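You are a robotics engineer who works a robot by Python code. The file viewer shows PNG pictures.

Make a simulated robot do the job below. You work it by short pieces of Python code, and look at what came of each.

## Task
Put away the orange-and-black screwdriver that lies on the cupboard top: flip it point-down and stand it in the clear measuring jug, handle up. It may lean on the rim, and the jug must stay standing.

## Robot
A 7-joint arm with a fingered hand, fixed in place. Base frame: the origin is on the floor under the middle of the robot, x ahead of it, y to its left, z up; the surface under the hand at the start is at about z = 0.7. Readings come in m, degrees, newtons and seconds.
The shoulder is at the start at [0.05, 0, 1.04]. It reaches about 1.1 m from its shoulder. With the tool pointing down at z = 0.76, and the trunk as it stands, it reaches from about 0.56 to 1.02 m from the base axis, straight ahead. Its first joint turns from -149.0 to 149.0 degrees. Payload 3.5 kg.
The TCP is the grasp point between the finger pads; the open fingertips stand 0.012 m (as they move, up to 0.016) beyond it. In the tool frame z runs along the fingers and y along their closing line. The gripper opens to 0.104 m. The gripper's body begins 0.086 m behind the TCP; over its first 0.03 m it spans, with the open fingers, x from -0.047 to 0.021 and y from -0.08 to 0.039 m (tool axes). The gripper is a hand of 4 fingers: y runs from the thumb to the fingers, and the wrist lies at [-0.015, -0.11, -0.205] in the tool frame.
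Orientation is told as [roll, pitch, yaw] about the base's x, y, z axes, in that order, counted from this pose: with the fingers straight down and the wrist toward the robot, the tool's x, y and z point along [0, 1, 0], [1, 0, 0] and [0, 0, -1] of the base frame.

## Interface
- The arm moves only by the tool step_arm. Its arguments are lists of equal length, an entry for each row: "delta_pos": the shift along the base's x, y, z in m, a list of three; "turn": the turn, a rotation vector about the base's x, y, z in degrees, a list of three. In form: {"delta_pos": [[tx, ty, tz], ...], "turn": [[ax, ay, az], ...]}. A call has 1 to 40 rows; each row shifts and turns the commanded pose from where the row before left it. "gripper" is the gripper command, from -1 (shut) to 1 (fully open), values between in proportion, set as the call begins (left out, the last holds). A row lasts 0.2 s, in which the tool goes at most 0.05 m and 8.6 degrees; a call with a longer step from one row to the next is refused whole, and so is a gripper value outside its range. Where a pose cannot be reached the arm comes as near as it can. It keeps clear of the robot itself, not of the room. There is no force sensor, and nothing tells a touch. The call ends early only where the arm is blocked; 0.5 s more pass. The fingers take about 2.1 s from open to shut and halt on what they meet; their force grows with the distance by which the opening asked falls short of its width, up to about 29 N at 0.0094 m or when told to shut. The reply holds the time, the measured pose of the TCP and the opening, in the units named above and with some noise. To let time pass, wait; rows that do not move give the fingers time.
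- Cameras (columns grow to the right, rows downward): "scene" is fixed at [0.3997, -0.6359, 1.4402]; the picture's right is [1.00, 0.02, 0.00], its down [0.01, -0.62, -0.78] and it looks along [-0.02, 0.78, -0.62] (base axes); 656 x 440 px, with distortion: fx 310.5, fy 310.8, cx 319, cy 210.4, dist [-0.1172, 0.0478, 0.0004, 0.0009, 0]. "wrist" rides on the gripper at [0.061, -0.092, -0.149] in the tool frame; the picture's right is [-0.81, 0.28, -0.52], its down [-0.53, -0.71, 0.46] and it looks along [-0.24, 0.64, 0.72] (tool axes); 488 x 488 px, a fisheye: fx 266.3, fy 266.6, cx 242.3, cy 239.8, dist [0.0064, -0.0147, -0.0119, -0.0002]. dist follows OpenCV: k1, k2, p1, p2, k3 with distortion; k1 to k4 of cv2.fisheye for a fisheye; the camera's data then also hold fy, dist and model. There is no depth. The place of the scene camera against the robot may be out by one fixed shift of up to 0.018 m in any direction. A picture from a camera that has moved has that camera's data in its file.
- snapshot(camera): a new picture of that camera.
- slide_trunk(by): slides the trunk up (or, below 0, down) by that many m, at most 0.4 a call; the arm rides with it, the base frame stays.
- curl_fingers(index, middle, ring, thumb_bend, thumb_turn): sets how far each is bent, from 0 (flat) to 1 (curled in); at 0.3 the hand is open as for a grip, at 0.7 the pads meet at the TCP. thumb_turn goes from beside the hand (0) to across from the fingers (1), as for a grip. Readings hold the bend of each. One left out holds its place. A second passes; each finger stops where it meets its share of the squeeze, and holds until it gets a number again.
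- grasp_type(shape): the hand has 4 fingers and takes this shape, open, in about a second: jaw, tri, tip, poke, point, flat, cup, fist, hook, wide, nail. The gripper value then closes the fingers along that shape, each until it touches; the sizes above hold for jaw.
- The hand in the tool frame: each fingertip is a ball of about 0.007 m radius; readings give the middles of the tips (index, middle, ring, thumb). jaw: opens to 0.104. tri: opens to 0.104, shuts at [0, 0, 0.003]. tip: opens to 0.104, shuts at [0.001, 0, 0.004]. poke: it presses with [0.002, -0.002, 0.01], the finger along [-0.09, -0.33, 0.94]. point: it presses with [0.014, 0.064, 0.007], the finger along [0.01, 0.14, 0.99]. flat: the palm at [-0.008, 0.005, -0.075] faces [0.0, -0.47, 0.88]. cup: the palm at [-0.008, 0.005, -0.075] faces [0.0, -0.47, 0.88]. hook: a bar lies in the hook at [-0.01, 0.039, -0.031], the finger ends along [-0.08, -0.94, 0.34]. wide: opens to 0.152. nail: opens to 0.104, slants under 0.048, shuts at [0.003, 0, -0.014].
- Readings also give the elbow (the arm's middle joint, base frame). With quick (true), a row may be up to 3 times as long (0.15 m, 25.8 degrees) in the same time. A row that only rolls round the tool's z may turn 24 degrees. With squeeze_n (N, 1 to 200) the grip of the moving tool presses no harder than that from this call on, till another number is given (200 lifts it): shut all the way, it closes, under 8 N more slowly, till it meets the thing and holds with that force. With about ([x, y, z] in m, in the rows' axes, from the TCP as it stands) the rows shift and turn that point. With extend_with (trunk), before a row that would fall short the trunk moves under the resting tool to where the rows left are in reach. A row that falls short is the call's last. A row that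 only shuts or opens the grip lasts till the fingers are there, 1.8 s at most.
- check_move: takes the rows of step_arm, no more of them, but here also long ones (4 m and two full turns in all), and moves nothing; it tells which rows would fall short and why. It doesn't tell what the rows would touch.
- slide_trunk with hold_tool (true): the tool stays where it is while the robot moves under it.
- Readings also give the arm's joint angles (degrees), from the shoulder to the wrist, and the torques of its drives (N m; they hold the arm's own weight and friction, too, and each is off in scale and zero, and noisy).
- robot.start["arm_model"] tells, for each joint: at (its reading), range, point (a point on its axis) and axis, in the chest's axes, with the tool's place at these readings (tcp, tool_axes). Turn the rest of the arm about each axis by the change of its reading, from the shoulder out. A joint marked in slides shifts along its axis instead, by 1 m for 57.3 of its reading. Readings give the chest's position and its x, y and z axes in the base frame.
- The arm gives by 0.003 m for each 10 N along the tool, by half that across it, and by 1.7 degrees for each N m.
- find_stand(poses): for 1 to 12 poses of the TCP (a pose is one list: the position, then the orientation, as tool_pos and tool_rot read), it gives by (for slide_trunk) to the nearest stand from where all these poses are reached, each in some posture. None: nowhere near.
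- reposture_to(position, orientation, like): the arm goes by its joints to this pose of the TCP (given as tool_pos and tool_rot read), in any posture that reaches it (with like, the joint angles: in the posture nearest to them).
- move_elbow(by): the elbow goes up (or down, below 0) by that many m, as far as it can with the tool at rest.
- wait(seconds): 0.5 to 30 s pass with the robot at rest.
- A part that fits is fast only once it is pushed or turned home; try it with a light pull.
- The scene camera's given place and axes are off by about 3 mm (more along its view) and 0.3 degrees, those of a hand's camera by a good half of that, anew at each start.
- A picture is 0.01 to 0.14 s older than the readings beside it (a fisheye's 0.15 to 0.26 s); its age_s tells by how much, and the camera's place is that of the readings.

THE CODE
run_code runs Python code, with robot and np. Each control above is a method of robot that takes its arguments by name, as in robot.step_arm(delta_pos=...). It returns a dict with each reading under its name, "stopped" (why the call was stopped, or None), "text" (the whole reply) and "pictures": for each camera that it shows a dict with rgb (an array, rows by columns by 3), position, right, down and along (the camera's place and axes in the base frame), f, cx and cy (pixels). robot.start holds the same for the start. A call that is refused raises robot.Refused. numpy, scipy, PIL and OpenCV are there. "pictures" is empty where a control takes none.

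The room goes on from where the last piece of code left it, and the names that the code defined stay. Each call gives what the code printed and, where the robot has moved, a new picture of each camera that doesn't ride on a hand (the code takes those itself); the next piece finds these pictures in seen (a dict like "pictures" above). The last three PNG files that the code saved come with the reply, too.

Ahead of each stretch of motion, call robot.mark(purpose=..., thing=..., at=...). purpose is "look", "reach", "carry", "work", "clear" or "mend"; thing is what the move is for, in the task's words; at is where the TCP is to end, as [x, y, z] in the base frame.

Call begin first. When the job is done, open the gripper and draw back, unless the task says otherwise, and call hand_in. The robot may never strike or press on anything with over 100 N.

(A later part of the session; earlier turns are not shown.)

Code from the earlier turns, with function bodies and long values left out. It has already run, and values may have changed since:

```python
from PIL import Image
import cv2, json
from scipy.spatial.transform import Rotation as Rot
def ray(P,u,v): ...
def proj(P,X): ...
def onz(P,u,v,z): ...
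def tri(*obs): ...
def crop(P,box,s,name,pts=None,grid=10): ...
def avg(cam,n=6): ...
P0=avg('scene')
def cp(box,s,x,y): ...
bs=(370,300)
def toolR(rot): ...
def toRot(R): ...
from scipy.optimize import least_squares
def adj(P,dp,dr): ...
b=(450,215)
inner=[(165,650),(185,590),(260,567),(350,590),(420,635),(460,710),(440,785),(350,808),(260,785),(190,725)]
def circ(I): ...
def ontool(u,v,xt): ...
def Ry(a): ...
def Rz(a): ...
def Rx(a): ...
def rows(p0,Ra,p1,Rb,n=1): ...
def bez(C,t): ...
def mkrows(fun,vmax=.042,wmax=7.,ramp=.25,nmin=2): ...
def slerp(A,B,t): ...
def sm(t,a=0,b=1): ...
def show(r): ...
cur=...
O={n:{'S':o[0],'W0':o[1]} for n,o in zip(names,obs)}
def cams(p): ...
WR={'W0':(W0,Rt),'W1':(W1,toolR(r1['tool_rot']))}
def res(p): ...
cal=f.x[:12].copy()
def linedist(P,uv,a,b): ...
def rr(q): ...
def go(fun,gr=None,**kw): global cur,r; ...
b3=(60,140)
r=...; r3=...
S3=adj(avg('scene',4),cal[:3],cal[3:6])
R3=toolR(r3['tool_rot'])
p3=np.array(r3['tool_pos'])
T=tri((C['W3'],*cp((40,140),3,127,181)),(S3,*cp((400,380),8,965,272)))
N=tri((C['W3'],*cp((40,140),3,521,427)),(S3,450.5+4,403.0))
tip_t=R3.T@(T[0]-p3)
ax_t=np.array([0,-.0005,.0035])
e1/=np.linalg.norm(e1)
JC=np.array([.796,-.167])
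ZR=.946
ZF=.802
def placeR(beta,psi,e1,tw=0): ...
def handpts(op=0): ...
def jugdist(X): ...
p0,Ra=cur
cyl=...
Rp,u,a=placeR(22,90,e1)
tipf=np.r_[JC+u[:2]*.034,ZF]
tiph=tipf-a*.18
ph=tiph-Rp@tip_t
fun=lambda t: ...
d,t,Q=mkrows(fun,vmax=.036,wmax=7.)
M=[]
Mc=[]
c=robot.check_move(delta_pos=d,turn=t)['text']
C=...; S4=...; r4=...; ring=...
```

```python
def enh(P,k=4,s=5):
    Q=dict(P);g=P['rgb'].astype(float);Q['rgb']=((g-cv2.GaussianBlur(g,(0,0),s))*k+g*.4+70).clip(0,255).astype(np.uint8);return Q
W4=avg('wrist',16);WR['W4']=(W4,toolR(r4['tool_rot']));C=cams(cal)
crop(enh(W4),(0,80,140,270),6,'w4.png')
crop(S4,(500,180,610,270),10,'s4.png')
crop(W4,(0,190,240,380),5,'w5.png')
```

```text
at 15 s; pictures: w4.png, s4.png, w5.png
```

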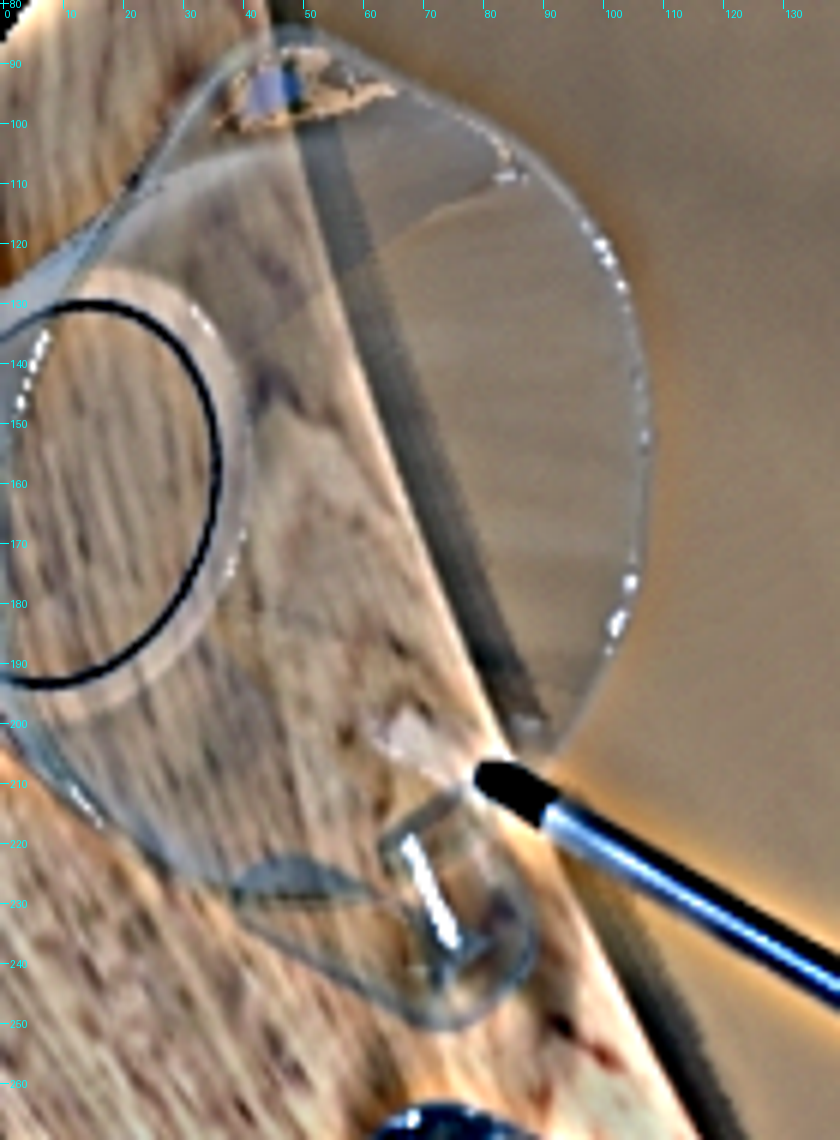

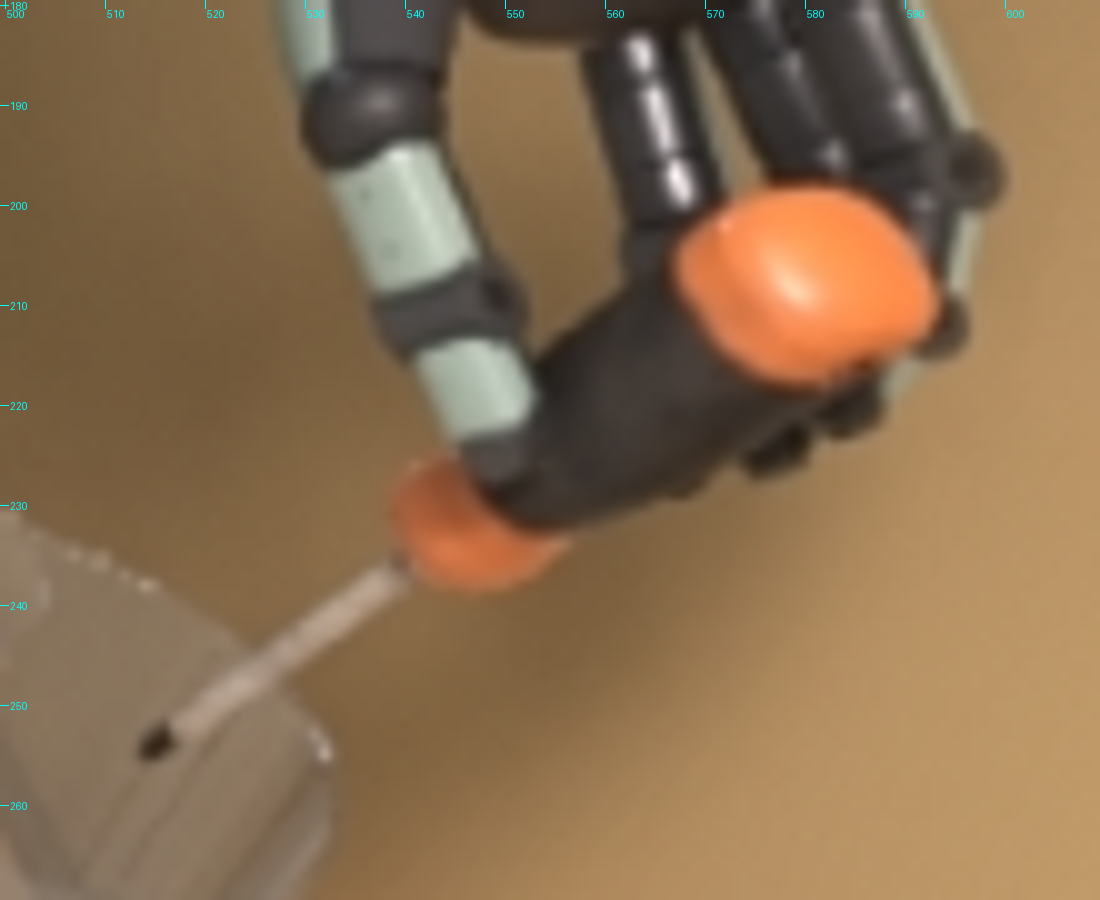

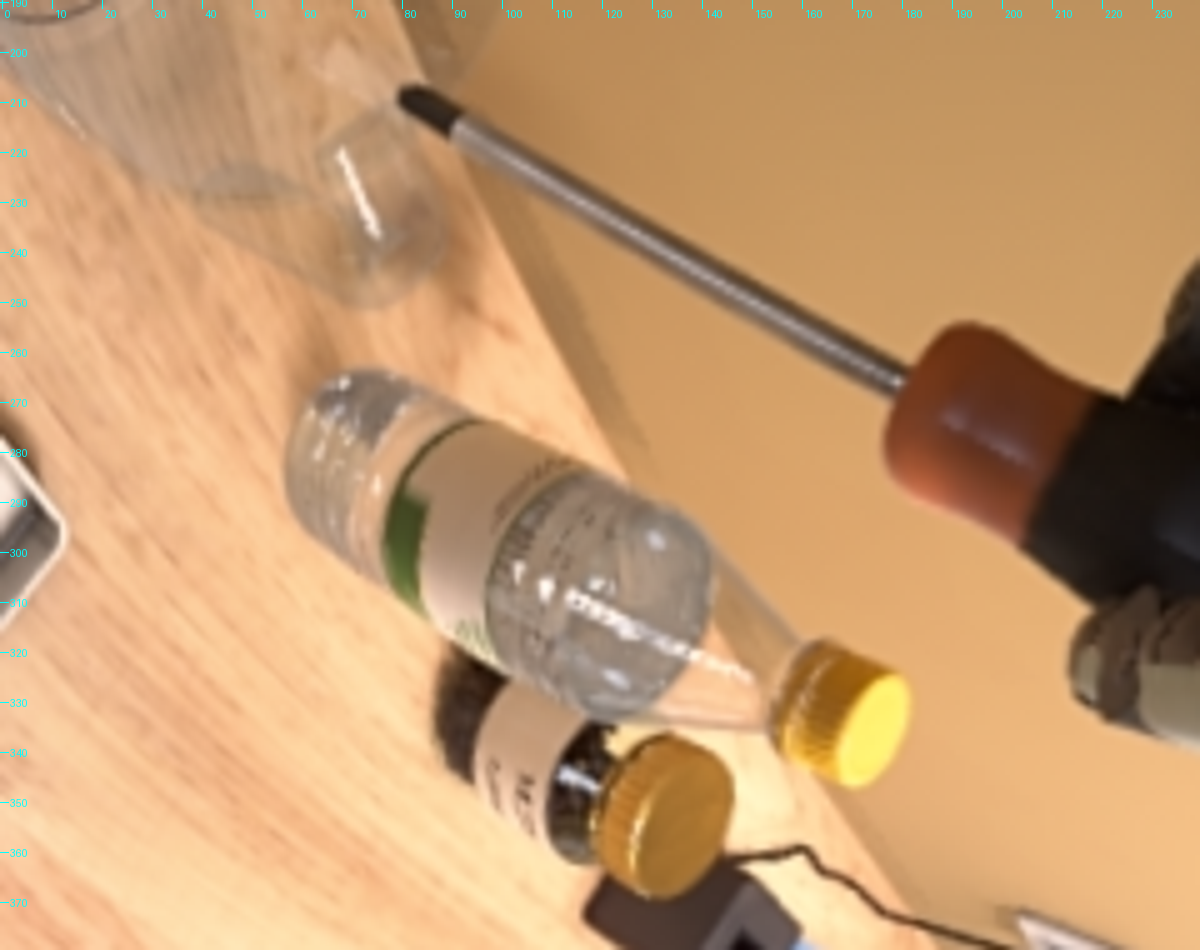

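```python
b4=(0,80);b5=(0,190);bS=(500,180)
O['trayFR']['W4']=cp(b5,5,66,532)
O['cap']={'S':cp(bs,5,1038,92),'W4':cp(b5,5,875,729)}
O['jarlid']['W4']=cp(b5,5,682,822)
O['tip4']={'S':cp(bS,10,141,755),'W4':cp(b5,5,399,96)}
O['blk4']={'S':cp(bS,10,173,733),'W4':cp(b5,5,456,126)}
O['neck4']={'S':cp(bS,10,410,563),'W4':cp(b5,5,905,388)}
O['tip']['W2']=cp(b3,3,31,213);O['blacktip']['W2']=cp(b3,3,70,234)
nm=list(O)
inW=[cp(b4,6,*p) for p in[(5,340),(90,304),(170,340),(210,415),(217,480),(190,580),(130,655),(45,686)]]
rimW=[cp(b4,6,*p) for p in[(560,185),(608,240),(645,340),(657,440),(644,570),(610,675),(565,750),(370,895),(300,902),(220,893)]]
inS=[cp(b,9,*p) for p in inner]
rimS=[cp(b,9,*p) for p in[(585,205),(660,250),(742,345),(757,410),(742,465),(268,275),(285,215)]]
def res2(q):
    p=q[:-7];j=q[-7:];C=cams(p);r=[res(p)]
    for k,L,z,ra,sg in[('W4',inW,j[2],j[3],.001),('S',inS,j[2],j[3],.0015),('W4',rimW,j[4],j[5],.001),('S',rimS,j[4],j[5],.002)]:
        X=np.array([onz(C[k],*uv,z) for uv in L]);r.append((np.hypot(X[:,0]-j[0],X[:,1]-j[1])-ra)/sg)
    r.append([j[6]])
    return np.concatenate(r)
X0=np.array([tri(*[(C[k],*uv) for k,uv in O[n].items()])[0] for n in nm])
f=least_squares(res2,np.r_[cal,X0.ravel(),.796,-.167,.802,.0417,.946,.0577,0],loss='soft_l1')
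print(f.x[:12].round(4),f.cost,'jug',f.x[-7:].round(4),np.sqrt(np.diag(np.linalg.inv(f.jac.T@f.jac)))[-7:].round(4))
XX=dict(zip(nm,f.x[12:-7].reshape(-1,3)))
for n in nm:print(n,XX[n].round(4))
cal=f.x[:12].copy();C=cams(cal);S=C['S'];J=f.x[-7:]
R4=toolR(r4['tool_rot']);p4=np.array(r4['tool_pos'])
tt=R4.T@(XX['tip4']-p4);nn=R4.T@(XX['neck4']-p4);ee=(tt-nn)/np.linalg.norm(tt-nn)
print(tt,nn,ee,np.linalg.norm(tt-nn),'axis near TCP',tt-ee*(tt@ee),'world dir',R4@ee)
print('butt',proj(S,XX['tip4']-R4@ee*.203),cp(bS,10,815,275))
```

```text
[-0.0083 -0.0057 -0.0053 -0.1362  0.2014 -0.0909  0.0017 -0.0003 -0.0008
 -0.0625 -0.126  -0.0609] 16.564297700025122 jug [ 0.8005 -0.1644  0.7974  0.0411  0.9449  0.0585  0.    ] [1.7e-03 1.0e-03 2.5e-03 5.0e-04 2.1e-03 8.0e-04 1.0e+00]
tip [ 0.7619 -0.4307  0.8024]
neck [ 0.662  -0.4311  0.8095]
hole [ 0.5712 -0.4263  0.8286]
blk_start [ 0.5779 -0.4306  0.8136]
blk_end [ 0.635  -0.431   0.8122]
cupA_rim [ 0.5335 -0.3901  0.8412]
brown_top [ 0.5561 -0.2544  0.845 ]
trayFR [ 0.701  -0.3016  0.8209]
trayNR [ 0.5049 -0.302   0.8202]
cupB [ 0.5439 -0.4859  0.8429]
brown2 [ 0.6454 -0.1713  0.845 ]
corner [ 8.835e-01 -7.000e-04  7.980e-01]
blacktip [ 0.7477 -0.4308  0.8035]
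jarlid [ 0.7766 -0.5154  0.898 ]
cap [ 0.7938 -0.3801  1.0133]
tip4 [ 0.7899 -0.2016  0.9678]
blk4 [ 0.7911 -0.2064  0.9799]
neck4 [ 0.794  -0.2392  1.061 ]
[0.13970831 0.01098721 0.04418333] [0.04336367 0.00201507 0.01688422] [0.9582841  0.08924063 0.27152843] 0.10053869305159735 axis near TCP [-0.00102317 -0.00211847  0.00430727] world dir [-0.04135668  0.37384502 -0.92656868]
butt [[586.84399519 207.10012479]] (581.0, 207.0)
at 15 s; pictures: none, as the robot has not moved
```

```python
JC=np.array([.7998,-.1648]);ZR=.9455;ZF=.8015;tip_t=tt.copy();e1=ee.copy()
S4=adj({**S4,**{k:P0[k] for k in('position','right','down','along')}},cal[:3],cal[3:6])
H=handpts();crop(S4,(500,150,620,270),8,'s4.png',proj(S4,p4+H[:,:3]@R4.T))
crop(C['W4'],(170,170,370,370),5,'w4.png',proj(C['W4'],p4+H[:-8,:3]@R4.T))
for beta in(20,22,23,24):
  for tw_ in(-20,-10,0,10):
    Rp,u,a=placeR(beta,90,e1,tw_);tipf=np.r_[JC+u[:2]*.034,ZF];pp=tipf-Rp@tip_t
    o=[]
    for op in(0,.008):
        H=handpts(op);dd=jugdist(pp+H[:,:3]@Rp.T)-H[:,3];o.append([float(dd[i*24:(i+1)*24+(8 if i==3 else 0)].min().round(4)) for i in range(4)])
    hs=np.array([tipf-a*s for s in np.linspace(.15,.19,9)])
    print(beta,tw_,pp.round(3),toRot(Rp).round(1),o,'handle',(jugdist(hs)-.0167).min().round(4))
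```

```text
20 -20 [ 0.8   -0.176  0.941] [-55.6  -2.3  21.9] [[0.0117, 0.022, 0.0234, 0.0061], [0.0093, 0.0167, 0.0205, 0.0042]] handle 0.0166
20 -10 [ 0.801 -0.177  0.941] [-54.6   0.9  12.5] [[0.0096, 0.0193, 0.0204, 0.0102], [0.0066, 0.0136, 0.0169, 0.0085]] handle 0.0166
20 0 [ 0.802 -0.177  0.941] [-54.1   4.3   3.1] [[0.0064, 0.015, 0.0177, 0.0136], [0.0033, 0.0095, 0.0136, 0.0124]] handle 0.0166
20 10 [ 0.803 -0.177  0.941] [-54.2   7.7  -6.3] [[0.0027, 0.0106, 0.0152, 0.0161], [-0.0007, 0.0053, 0.0105, 0.0155]] handle 0.0166
22 -20 [ 0.8   -0.181  0.939] [-53.7  -3.1  21.8] [[0.0154, 0.0188, 0.0187, 0.0063], [0.0129, 0.0144, 0.0167, 0.0037]] handle 0.0109
22 -10 [ 0.801 -0.181  0.939] [-52.6   0.5  12.5] [[0.0129, 0.0158, 0.0156, 0.0113], [0.0094, 0.0109, 0.0128, 0.0091]] handle 0.0109
22 0 [ 0.802 -0.182  0.939] [-52.1   4.2   3.3] [[0.0088, 0.0131, 0.0127, 0.0157], [0.0051, 0.0077, 0.0091, 0.0121]] handle 0.0109
22 10 [ 0.803 -0.182  0.939] [-52.2   7.9  -6. ] [[0.0041, 0.0094, 0.01, 0.0188], [0.0002, 0.003, 0.0059, 0.0152]] handle 0.0109
23 -20 [ 0.8   -0.184  0.939] [-52.8  -3.4  21.8] [[0.0173, 0.017, 0.0162, 0.0062], [0.0147, 0.0131, 0.0146, 0.0033]] handle 0.008
23 -10 [ 0.801 -0.184  0.939] [-51.7   0.3  12.5] [[0.0144, 0.0139, 0.013, 0.0117], [0.0108, 0.0093, 0.0106, 0.0077]] handle 0.008
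23 0 [ 0.802 -0.184  0.938] [-51.1   4.1   3.3] [[0.0098, 0.0111, 0.0101, 0.0166], [0.0059, 0.006, 0.0069, 0.0106]] handle 0.008
23 10 [ 0.803 -0.184  0.938] [-51.2   8.   -5.9] [[0.0046, 0.0085, 0.0074, 0.0193], [0.0005, 0.0016, 0.0035, 0.0138]] handle 0.008
24 -20 [ 0.8   -0.186  0.938] [-51.9  -3.8  21.7] [[0.0192, 0.0151, 0.0137, 0.0059], [0.0165, 0.0116, 0.0124, 0.0025]] handle 0.005
24 -10 [ 0.801 -0.186  0.938] [-50.7   0.1  12.5] [[0.0159, 0.0119, 0.0105, 0.012], [0.0121, 0.0077, 0.0083, 0.006]] handle 0.005
24 0 [ 0.802 -0.186  0.937] [-50.1   4.1   3.4] [[0.0107, 0.009, 0.0075, 0.0147], [0.0067, 0.0042, 0.0046, 0.009]] handle 0.005
24 10 [ 0.803 -0.187  0.937] [-50.2   8.2  -5.7] [[0.005, 0.0064, 0.0047, 0.0175], [0.0008, 0.0002, 0.0012, 0.0124]] handle 0.005
at 15 s; pictures: s4.png, w4.png
```

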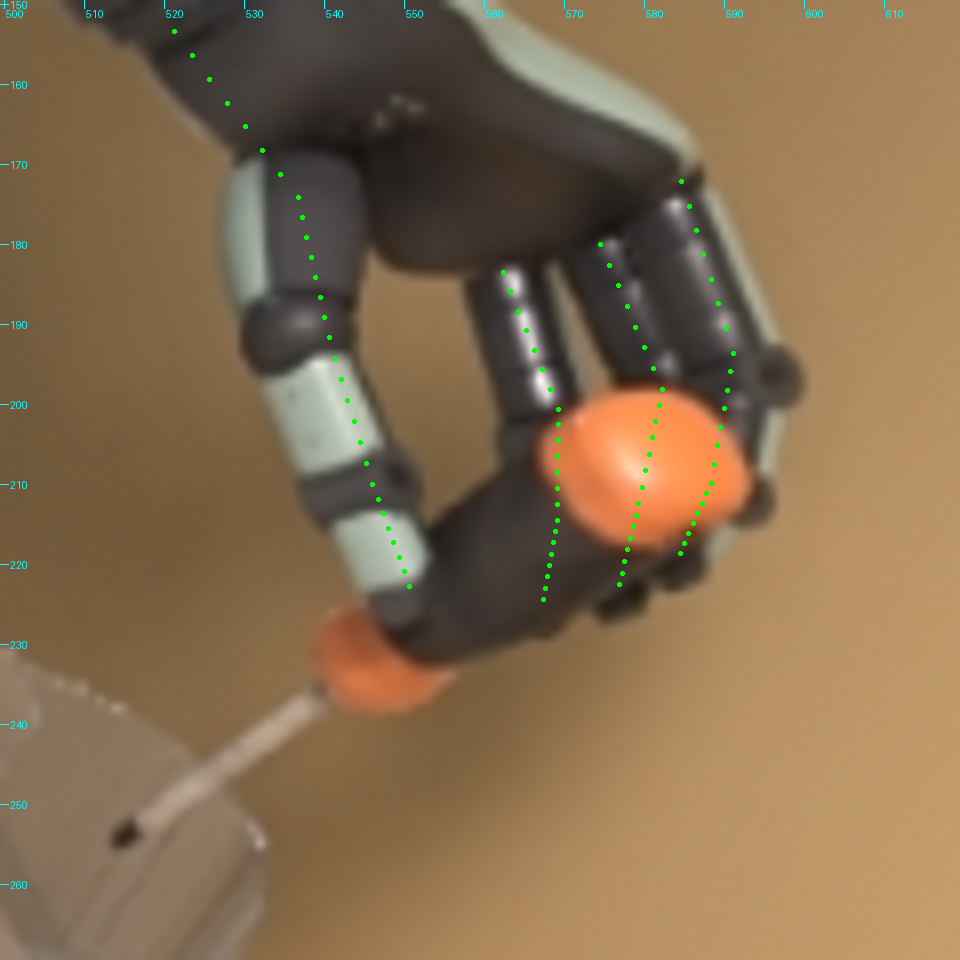

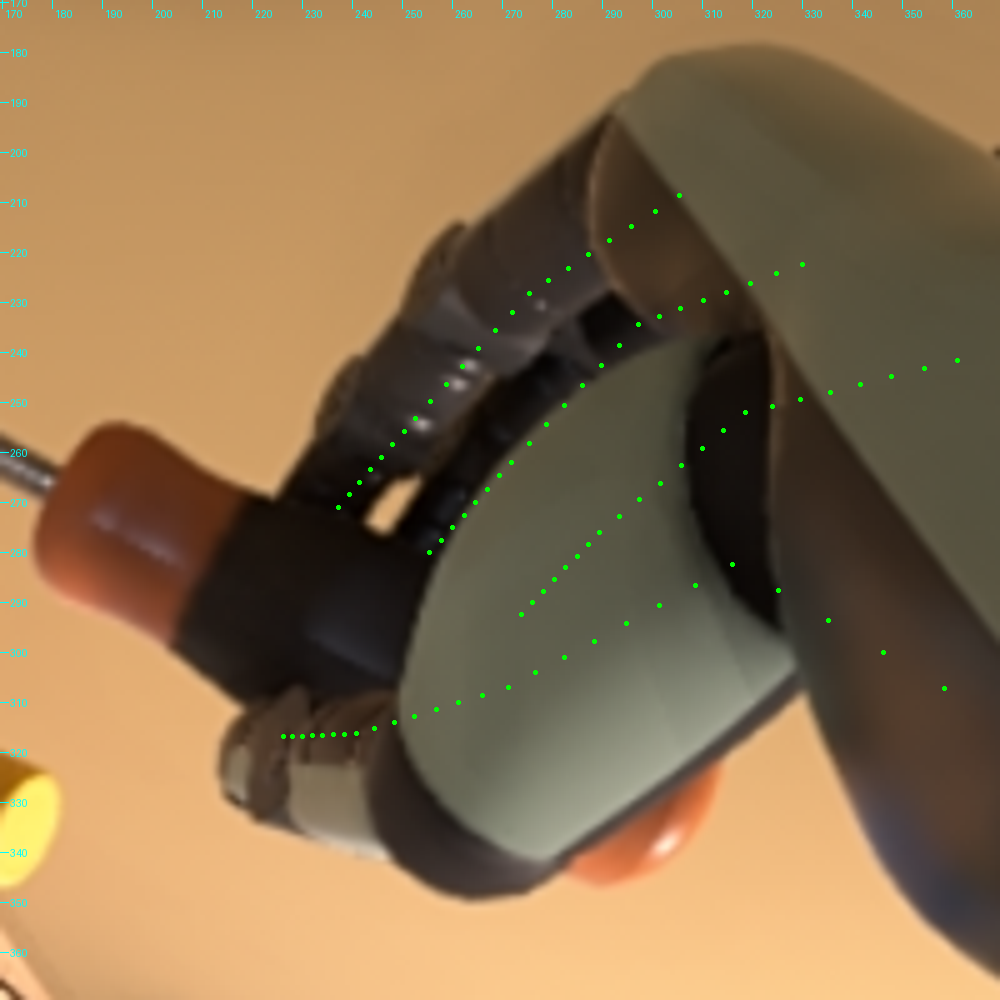

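```python
Rp,u,a=placeR(23,90,e1,-5);tipf=np.r_[JC+u[:2]*.034,ZF];pp=tipf-Rp@tip_t
p0,Ra=cur;pn=pp-a*.008
fun=lambda t:(bez([p0,pp-a*.11,pn],t),slerp(Ra,Rp,sm(t,0,.6)))
d,t,Q=mkrows(fun,vmax=.02,ramp=.35)
m=[]
for p,R in Q:
    H=handpts();sp=np.array([p+R@(tip_t-e1*s) for s in np.linspace(0,.195,40)]);rad=np.where(np.linspace(0,.195,40)<.1,.003,.0167)
    m.append([(jugdist(sp)-rad).min(),(jugdist(p+H[:,:3]@R.T)-H[:,3]).min()])
print(np.round(m,3).T,pp)
if np.min(m)>.004:
    robot.mark(purpose='carry',thing='orange-and-black screwdriver',at=pp.tolist())
    go(fun,vmax=.02,ramp=.35)
    W5=avg('wrist',8);r5=r;WR['W5']=(W5,toolR(r5['tool_rot']));C=cams(cal)
    S5=adj(avg('scene',8),cal[:3],cal[3:6])
    tw=np.array(r5['tool_pos'])+toolR(r5['tool_rot'])@tip_t;print(tw)
    ov=np.vstack([ring(JC,.0585,ZR),ring(JC,.0411,.798),tw])
    crop(C['W5'],(0,100,330,430),3,'w5.png',proj(C['W5'],ov),grid=20)
    crop(S5,(440,190,570,330),7,'s5.png',proj(S5,tw))
```

```text
[[0.024 0.023 0.021 0.02  0.021 0.022 0.022 0.019 0.009 0.008 0.008 0.008
  0.008 0.008 0.008]
 [0.146 0.144 0.138 0.129 0.116 0.099 0.081 0.064 0.046 0.031 0.019 0.013
  0.012 0.011 0.011]] [ 0.80141675 -0.18391633  0.93849393]
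14 rows
{'stopped': None, 'time': 18.3, 'tool_pos': [0.8038, -0.1875, 0.9444], 'tool_rot': [-51.2, 2.3, 8.1], 'finger_gap': 0.0201, 'bend': [0.62, 0.62, 0.64, 0.58, 1.0], 'fingertips': [[0.0057, 0.0171, 0.0033], [-0.0108, 0.0188, 0.0039], [-0.0274, 0.0156, -0.0015], [-0.0008, -0.0217, 0.0026]], 'joint angles': [4.8, 94.6, 6.0, 7.3, -39.5, -48.6, -18.1], 'joint torques': [-0.92, 16.37, 1.59, 2.44, -0.39, 0.58, -0.14], 'chest position': [-0.0006, 0.0, 1.04]}
[ 0.80175991 -0.13414718  0.80750365]
at 18 s; pictures: scene, w5.png, s5.png
```

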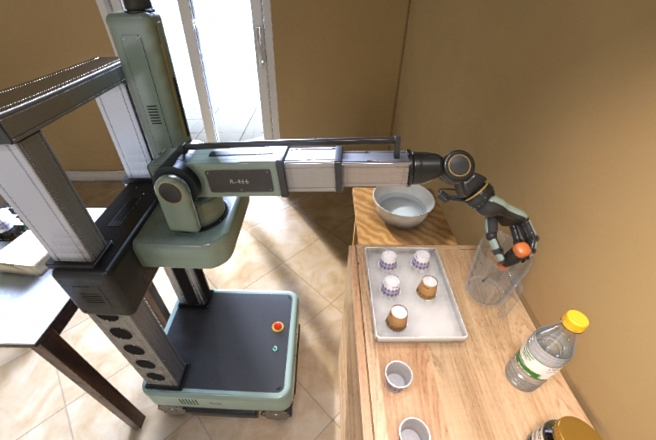

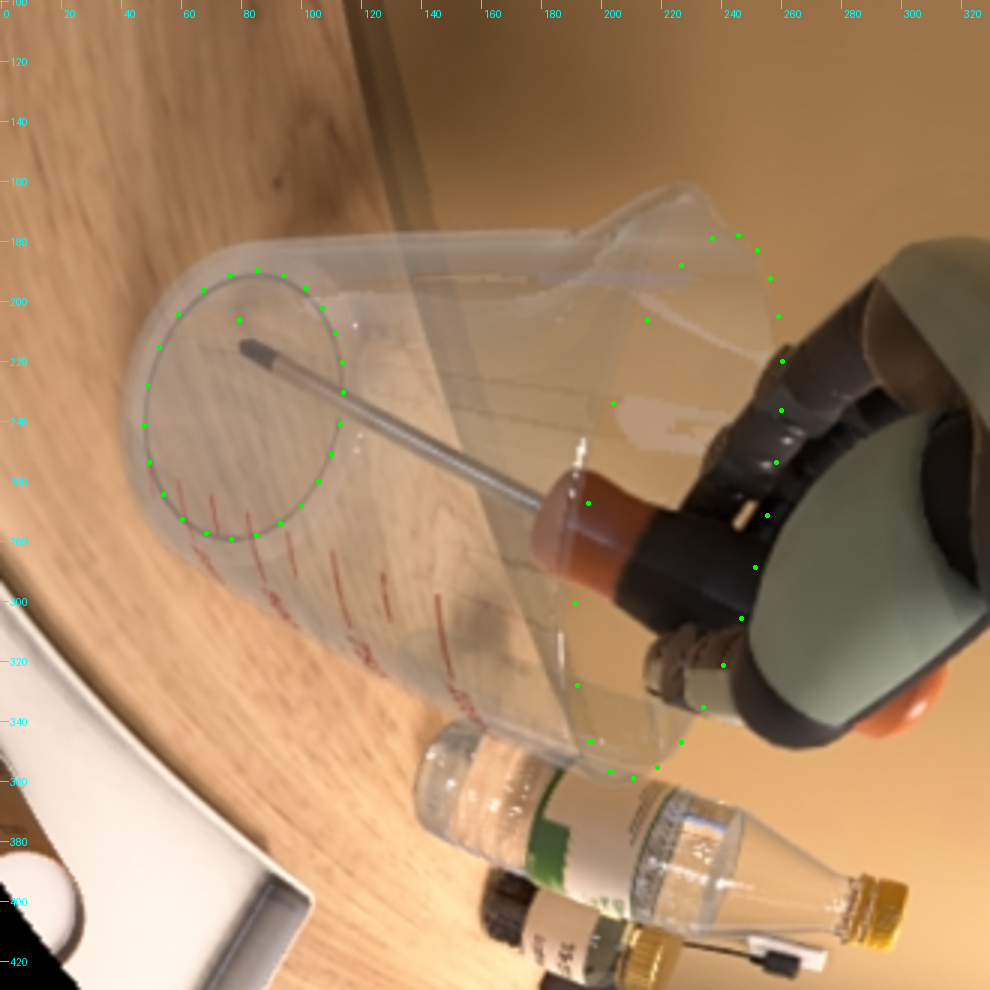

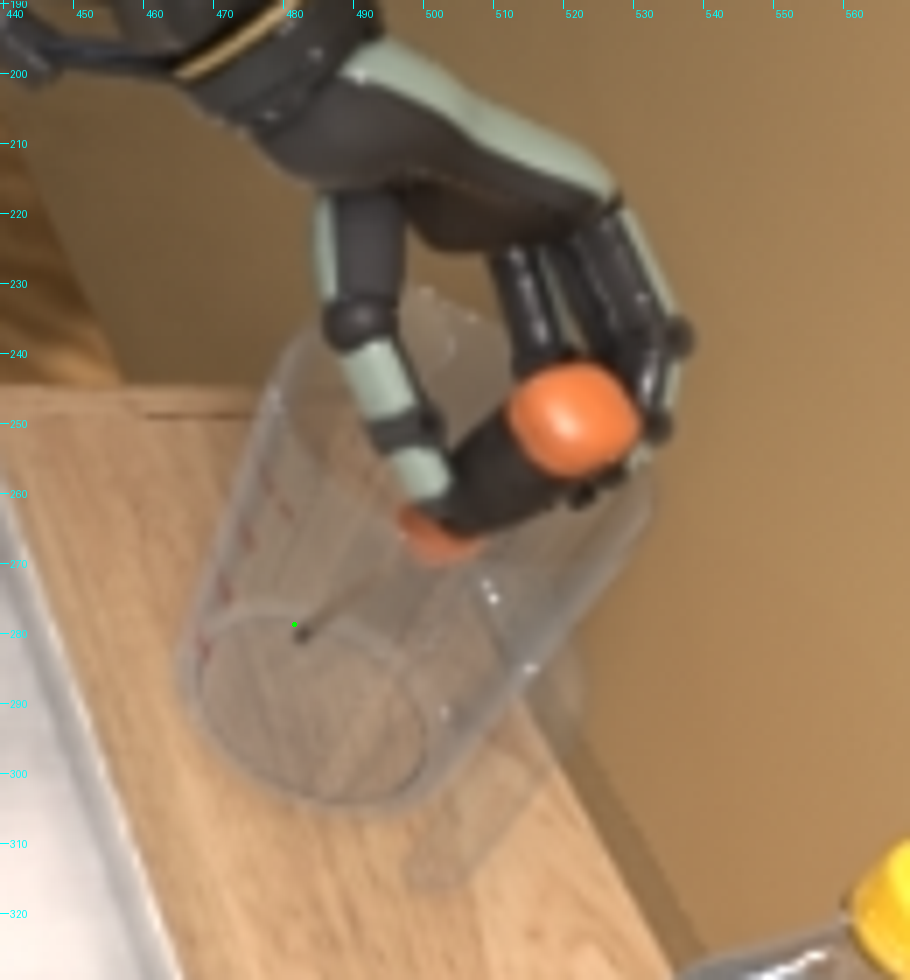

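```python
R5=toolR(r5['tool_rot']);p5=np.array(r5['tool_pos'])
crop(enh(S5,3,4),(460,255,520,315),15,'s5.png')
crop(enh(C['W5'],2,5),(30,170,150,290),8,'w5.png')
T=tri((C['W5'],*cp((0,100),3,240,346)),(S5,*cp((440,190),7,299,638)));print(T,R5.T@(T[0]-p5),np.hypot(*(T[0][:2]-JC)))
o,dv=ray(C['W5'],*cp((0,100),3,240,346))
for s in np.linspace(.19,.23,9):
    X=o+dv*s;print(X.round(4),np.linalg.norm(X-p5).round(4),proj(S5,X).round(1))
print(np.linalg.norm(tip_t))
```

```text
(array([ 0.7998, -0.1409,  0.8077]), [0.0009, 0.0009]) [0.13562976 0.00808982 0.04912813] 0.023900000000000005
[ 0.7765 -0.1211  0.8456] 0.1221 [[475.2 265.2]]
[ 0.7788 -0.1232  0.8417] 0.1238 [[475.8 266.8]]
[ 0.7811 -0.1252  0.8377] 0.1256 [[476.5 268.4]]
[ 0.7834 -0.1272  0.8338] 0.1276 [[477.2 270.1]]
[ 0.7857 -0.1292  0.8298] 0.1298 [[477.8 271.7]]
[ 0.788  -0.1312  0.8259] 0.1321 [[478.5 273.3]]
[ 0.7904 -0.1333  0.8219] 0.1346 [[479.1 274.9]]
[ 0.7927 -0.1353  0.818 ] 0.1372 [[479.8 276.5]]
[ 0.795  -0.1373  0.814 ] 0.14 [[480.4 278.1]]
0.14693977069322864
at 18 s; pictures: s5.png, w5.png
```

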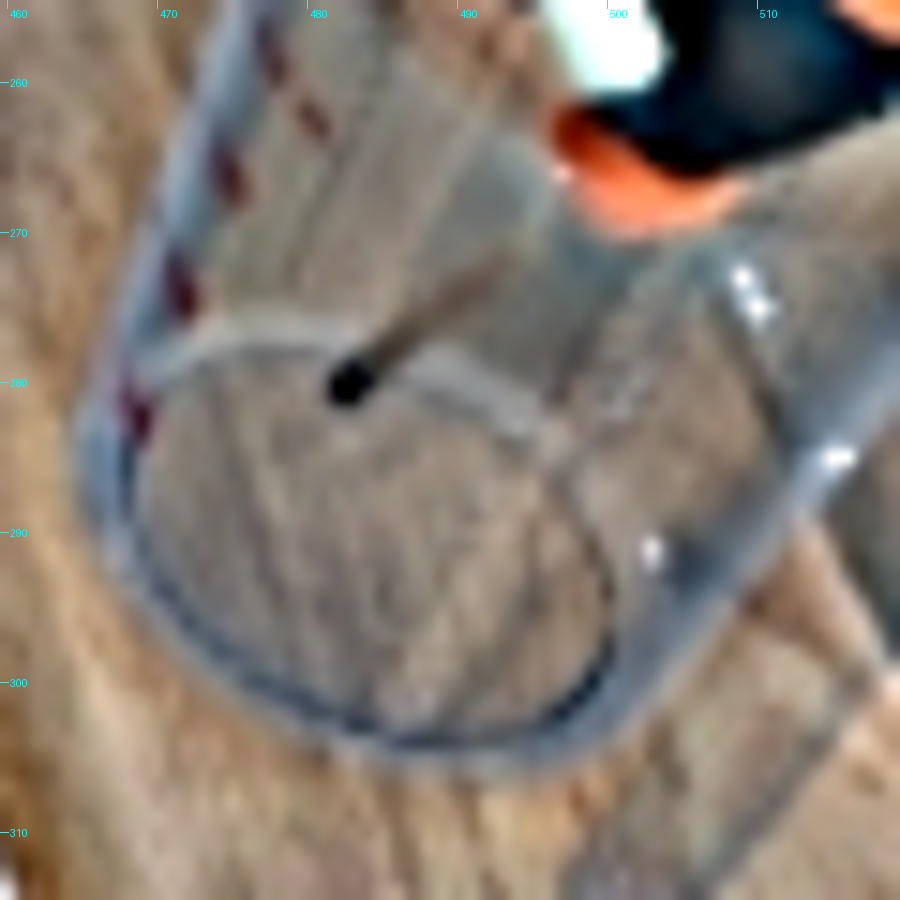

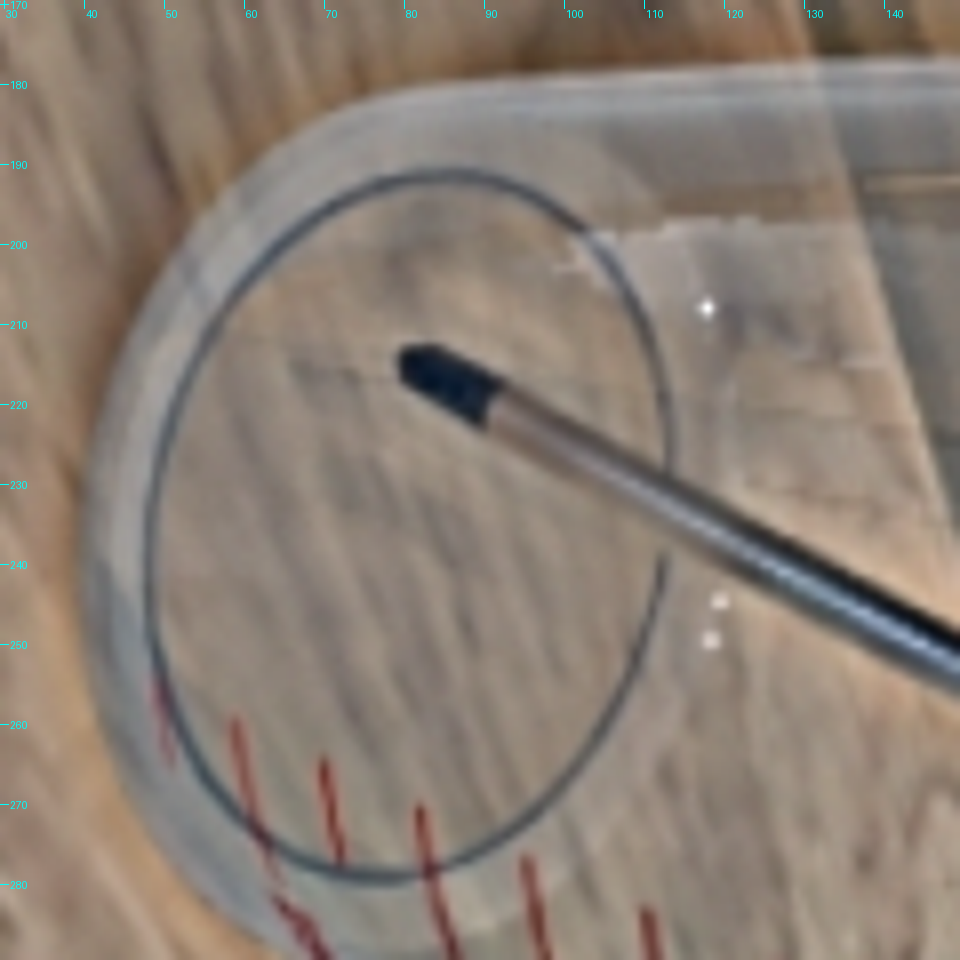

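```python
tip_t=R5.T@(np.array([.8008,-.1415,.8062])-p5)
e1=tip_t-np.array([-.001,-.002,.0043]);e1/=np.linalg.norm(e1)
dR=Rx(3.8);dp=np.array([-.0015,.002,-.008])
Rn=dR@R5;pn=p5+dp;tn=pn+Rn@tip_t;print('tip',tn,np.hypot(*(tn[:2]-JC)),'lean',np.degrees(np.arccos(-(Rn@e1)[2])))
for op in(0,.008):
    H=handpts(op);dd=jugdist(pn+H[:,:3]@Rn.T)-H[:,3];print([float(dd[i*24:(i+1)*24+(8 if i==3 else 0)].min().round(4)) for i in range(4)])
print('handle',(jugdist(np.array([tn-Rn@e1*s for s in np.linspace(.15,.19,9)]))-.0167).min())
p0,Ra=cur
robot.mark(purpose='carry',thing='orange-and-black screwdriver',at=pn.tolist())
go(lambda t:(p0+dp*t,slerp(Ra,dR@Ra,t)),vmax=.004,wmax=2,ramp=.35)
W6=avg('wrist',6);r6=r;WR['W6']=(W6,toolR(r6['tool_rot']));C=cams(cal)
S6=adj(avg('scene',6),cal[:3],cal[3:6])
tw=np.array(r6['tool_pos'])+toolR(r6['tool_rot'])@tip_t;print(tw)
ov=np.vstack([ring(JC,.0585,ZR),ring(JC,.0411,.798),tw])
crop(C['W6'],(0,100,330,430),3,'w6.png',proj(C['W6'],ov),grid=20)
crop(S6,(440,190,570,330),7,'s6.png',proj(S6,tw))
```

```text
tip [ 0.7993     -0.13044208  0.80155244] 0.03436155855539457 lean 24.0280969625705
[0.0132, 0.0102, 0.0071, 0.0146]
[0.0094, 0.0055, 0.0044, 0.0086]
handle 0.0052772036936668335
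4 rows
{'stopped': None, 'time': 19.5, 'tool_pos': [0.8, -0.1854, 0.9378], 'tool_rot': [-47.6, 1.7, 8.2], 'finger_gap': 0.0201, 'bend': [0.62, 0.62, 0.64, 0.58, 1.0], 'fingertips': [[0.0057, 0.0171, 0.0033], [-0.0108, 0.0188, 0.0039], [-0.0284, 0.0154, -0.0015], [-0.0008, -0.0217, 0.0026]], 'joint angles': [5.6, 94.6, 6.0, 7.2, -35.2, -48.6, -18.8], 'joint torques': [-0.59, 15.27, 1.14, 2.16, -0.16, 0.4, -0.18], 'chest position': [-0.0007, -0.0001, 1.04]}
[ 0.79722218 -0.13070207  0.80280126]
at 20 s; pictures: scene, w6.png, s6.png
```

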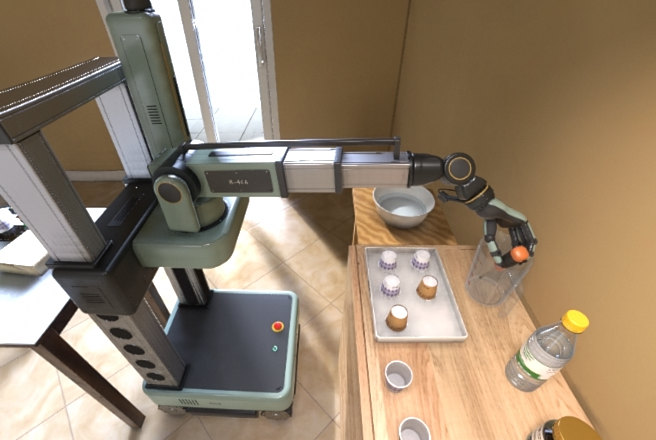

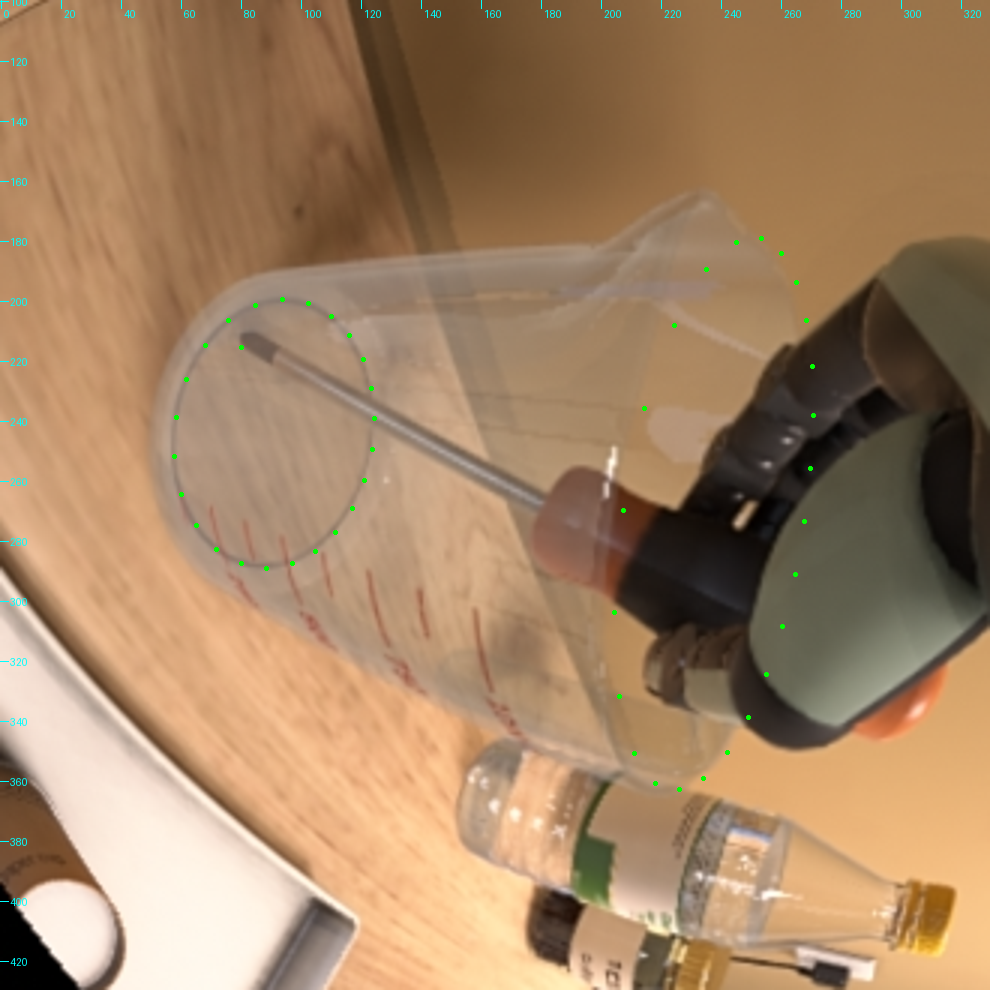

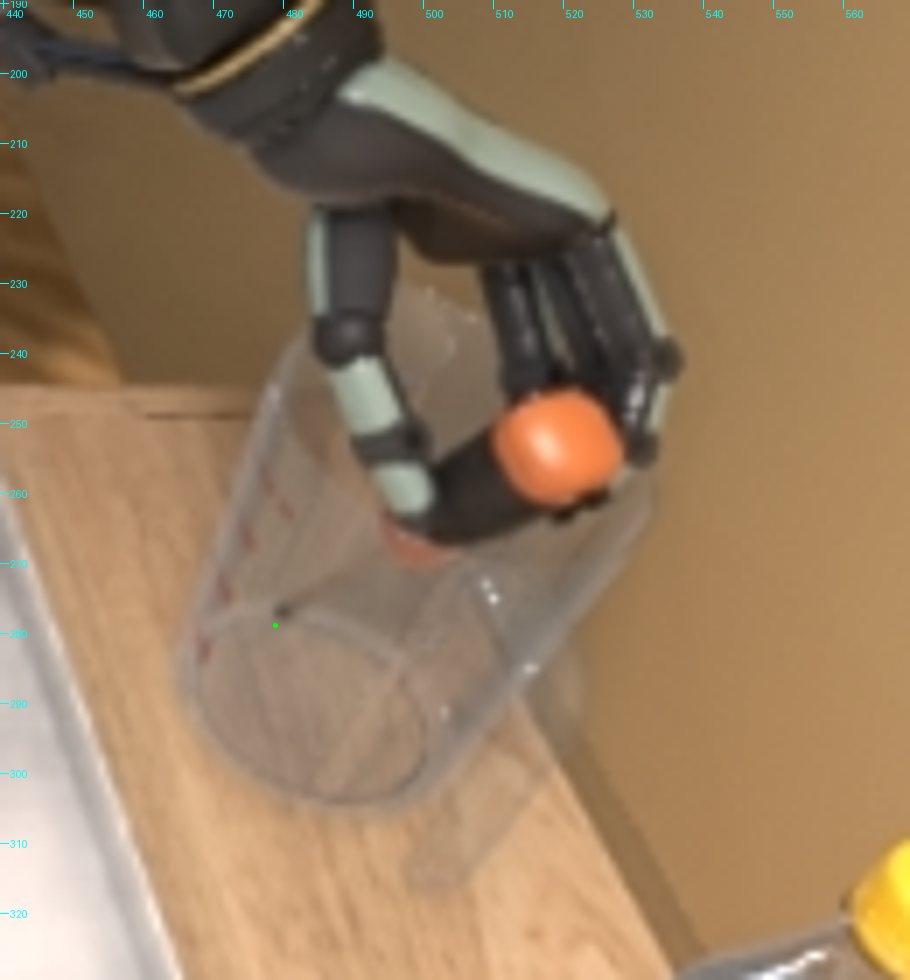

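```python
robot.mark(purpose='clear',thing='orange-and-black screwdriver',at=r['tool_pos'])
r=robot.step_arm(delta_pos=[[0,0,0]],turn=[[0,0,0]],gripper=-0.25);show(r)
W7=avg('wrist',6);r7=r;WR['W7']=(W7,toolR(r7['tool_rot']));C=cams(cal)
S7=adj(avg('scene',6),cal[:3],cal[3:6])
crop(C['W7'],(0,100,330,430),3,'w6.png',proj(C['W7'],ov[:-1]),grid=20)
crop(S7,(440,190,570,330),7,'s6.png')
```

```text
{'stopped': None, 'time': 21.0, 'tool_pos': [0.8027, -0.1845, 0.9374], 'tool_rot': [-47.6, 1.8, 8.2], 'finger_gap': 0.0389, 'bend': [0.55, 0.55, 0.55, 0.54, 1.0], 'fingertips': [[0.007, 0.027, 0.0044], [-0.0106, 0.027, 0.0036], [-0.0279, 0.027, -0.0014], [-0.0005, -0.0282, 0.0028]], 'joint angles': [5.6, 94.6, 6.0, 7.3, -35.2, -48.6, -18.8], 'joint torques': [-0.7, 16.08, 1.45, 2.28, -0.28, 0.47, -0.19], 'chest position': [-0.0006, 0.0, 1.04]}
at 21 s; pictures: scene, w6.png, s6.png
```

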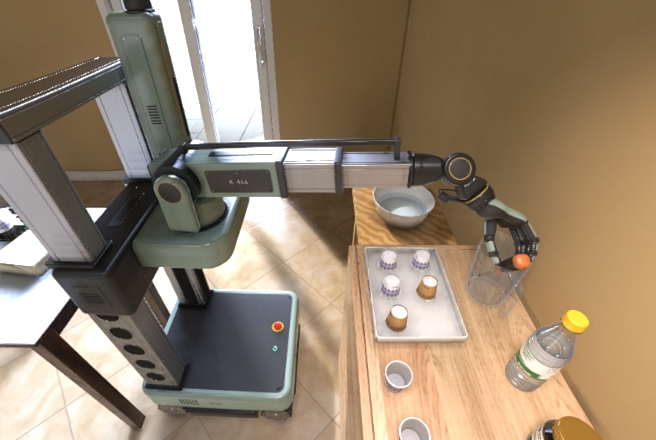

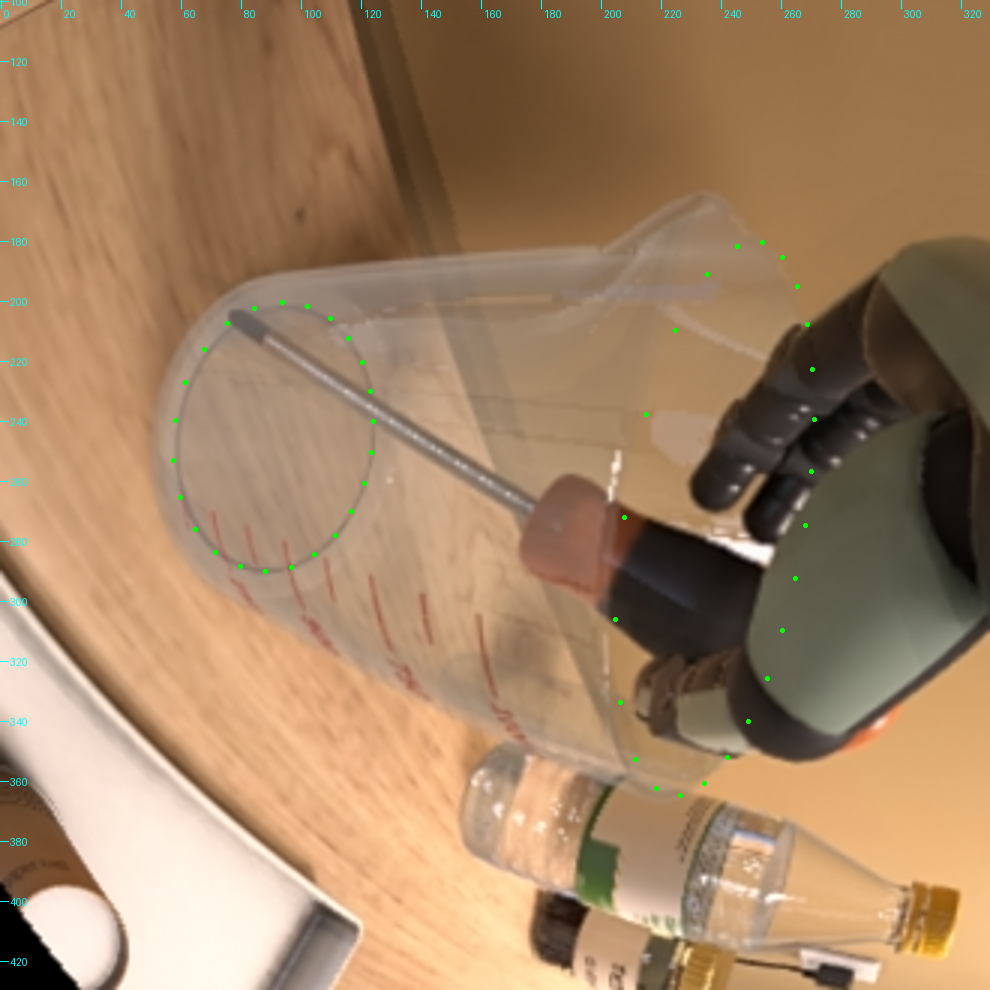

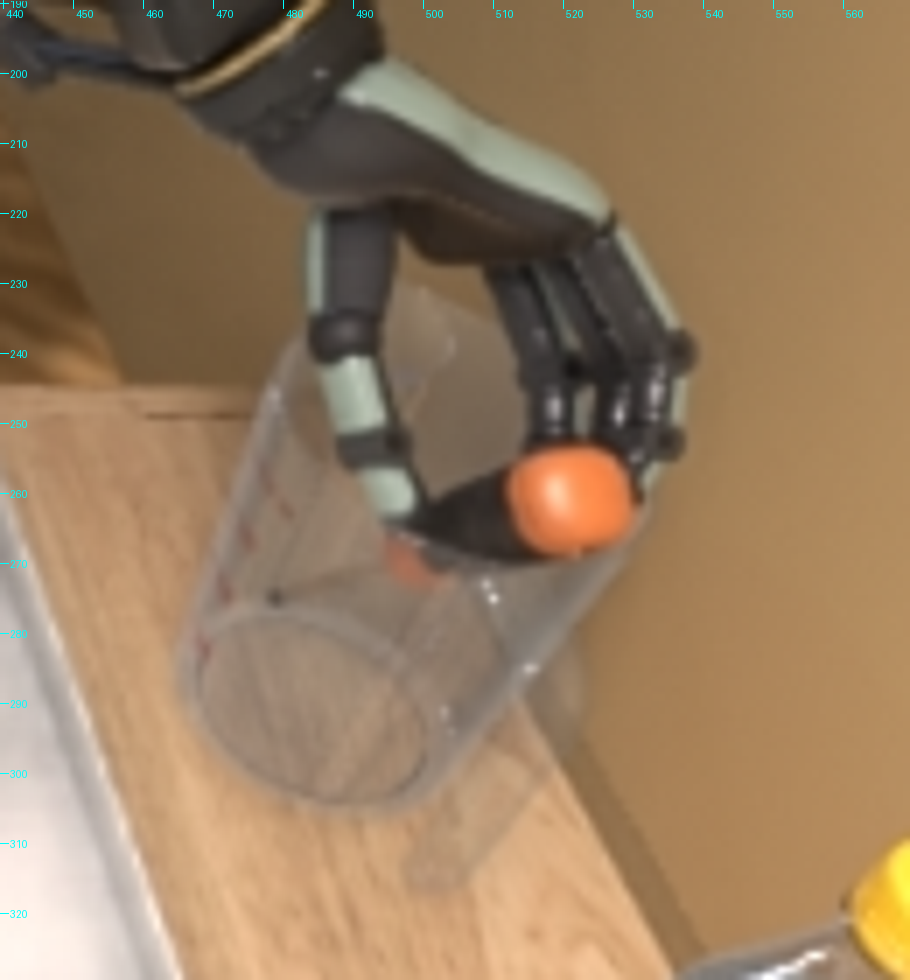

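```python
p0,Ra=cur;bk=-Ra[:,2];print(bk)
p1=p0+bk*.06+[0,0,.01];p2=np.array([.72,-.06,1.09])
H=handpts(.009);print([round(float((jugdist(p0+(p1-p0)*s+H[:,:3]@Ra.T)-H[:,3]).min()),4) for s in np.linspace(0,1,7)])
robot.mark(purpose='clear',thing='orange-and-black screwdriver',at=p2.tolist())
go(lambda t:(p0+(p1-p0)*t,Ra),vmax=.02,ramp=.3)
if r['stopped'] is None:
    go(lambda t:(bez([p1,p1+bk*.04+[-.01,0,.02],p2],t),Ra),gr=1,vmax=.03,ramp=.3)
W8=avg('wrist',6);S8=adj(avg('scene',6),cal[:3],cal[3:6])
crop(W8,(0,0,488,488),2,'w8.png',grid=0)
crop(S8,(340,170,656,440),4,'s8.png',grid=0)
dimg=np.abs(S8['rgb'].astype(int)-P0['rgb'].astype(int)).max(2)
Image.fromarray((dimg[170:,340:]*4).clip(0,255).astype(np.uint8)).resize((948,810)).save('diff.png')
```

```text
[-0.08388134  0.73335672  0.67464942]
[0.0064, 0.0107, 0.0142, 0.0183, 0.0229, 0.0278, 0.0319]
5 rows
{'stopped': None, 'time': 22.5, 'tool_pos': [0.7951, -0.1402, 0.9881], 'tool_rot': [-47.6, 1.8, 8.2], 'finger_gap': 0.0389, 'bend': [0.55, 0.55, 0.55, 0.54, 1.0], 'fingertips': [[0.007, 0.027, 0.0044], [-0.0106, 0.027, 0.0036], [-0.0279, 0.027, -0.0014], [-0.0005, -0.0282, 0.0028]], 'joint angles': [1.5, 99.3, 6.0, 7.2, -36.1, -54.7, -18.2], 'joint torques': [-0.85, 16.21, 4.02, 5.51, -0.33, 0.38, -0.2], 'chest position': [-0.0006, 0.0001, 1.04]}
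8 rows
{'stopped': None, 'time': 24.6, 'tool_pos': [0.7204, -0.0583, 1.0894], 'tool_rot': [-47.6, 1.7, 8.3], 'finger_gap': 0.1013, 'bend': [0.31, 0.3, 0.3, 0.3, 0.97], 'fingertips': [[0.0057, 0.0581, 0.003], [-0.0108, 0.0591, 0.0037], [-0.0279, 0.0595, 0.0006], [-0.0002, -0.0602, 0.0015]], 'joint angles': [-6.8, 110.3, 4.7, 5.9, -38.2, -68.4, -18.3], 'joint torques': [-1.09, 14.55, 9.51, 12.13, -0.42, 0.41, -0.16], 'chest position': [-0.0007, 0.0014, 1.0389]}
at 25 s; pictures: scene, w8.png, s8.png, diff.png
```

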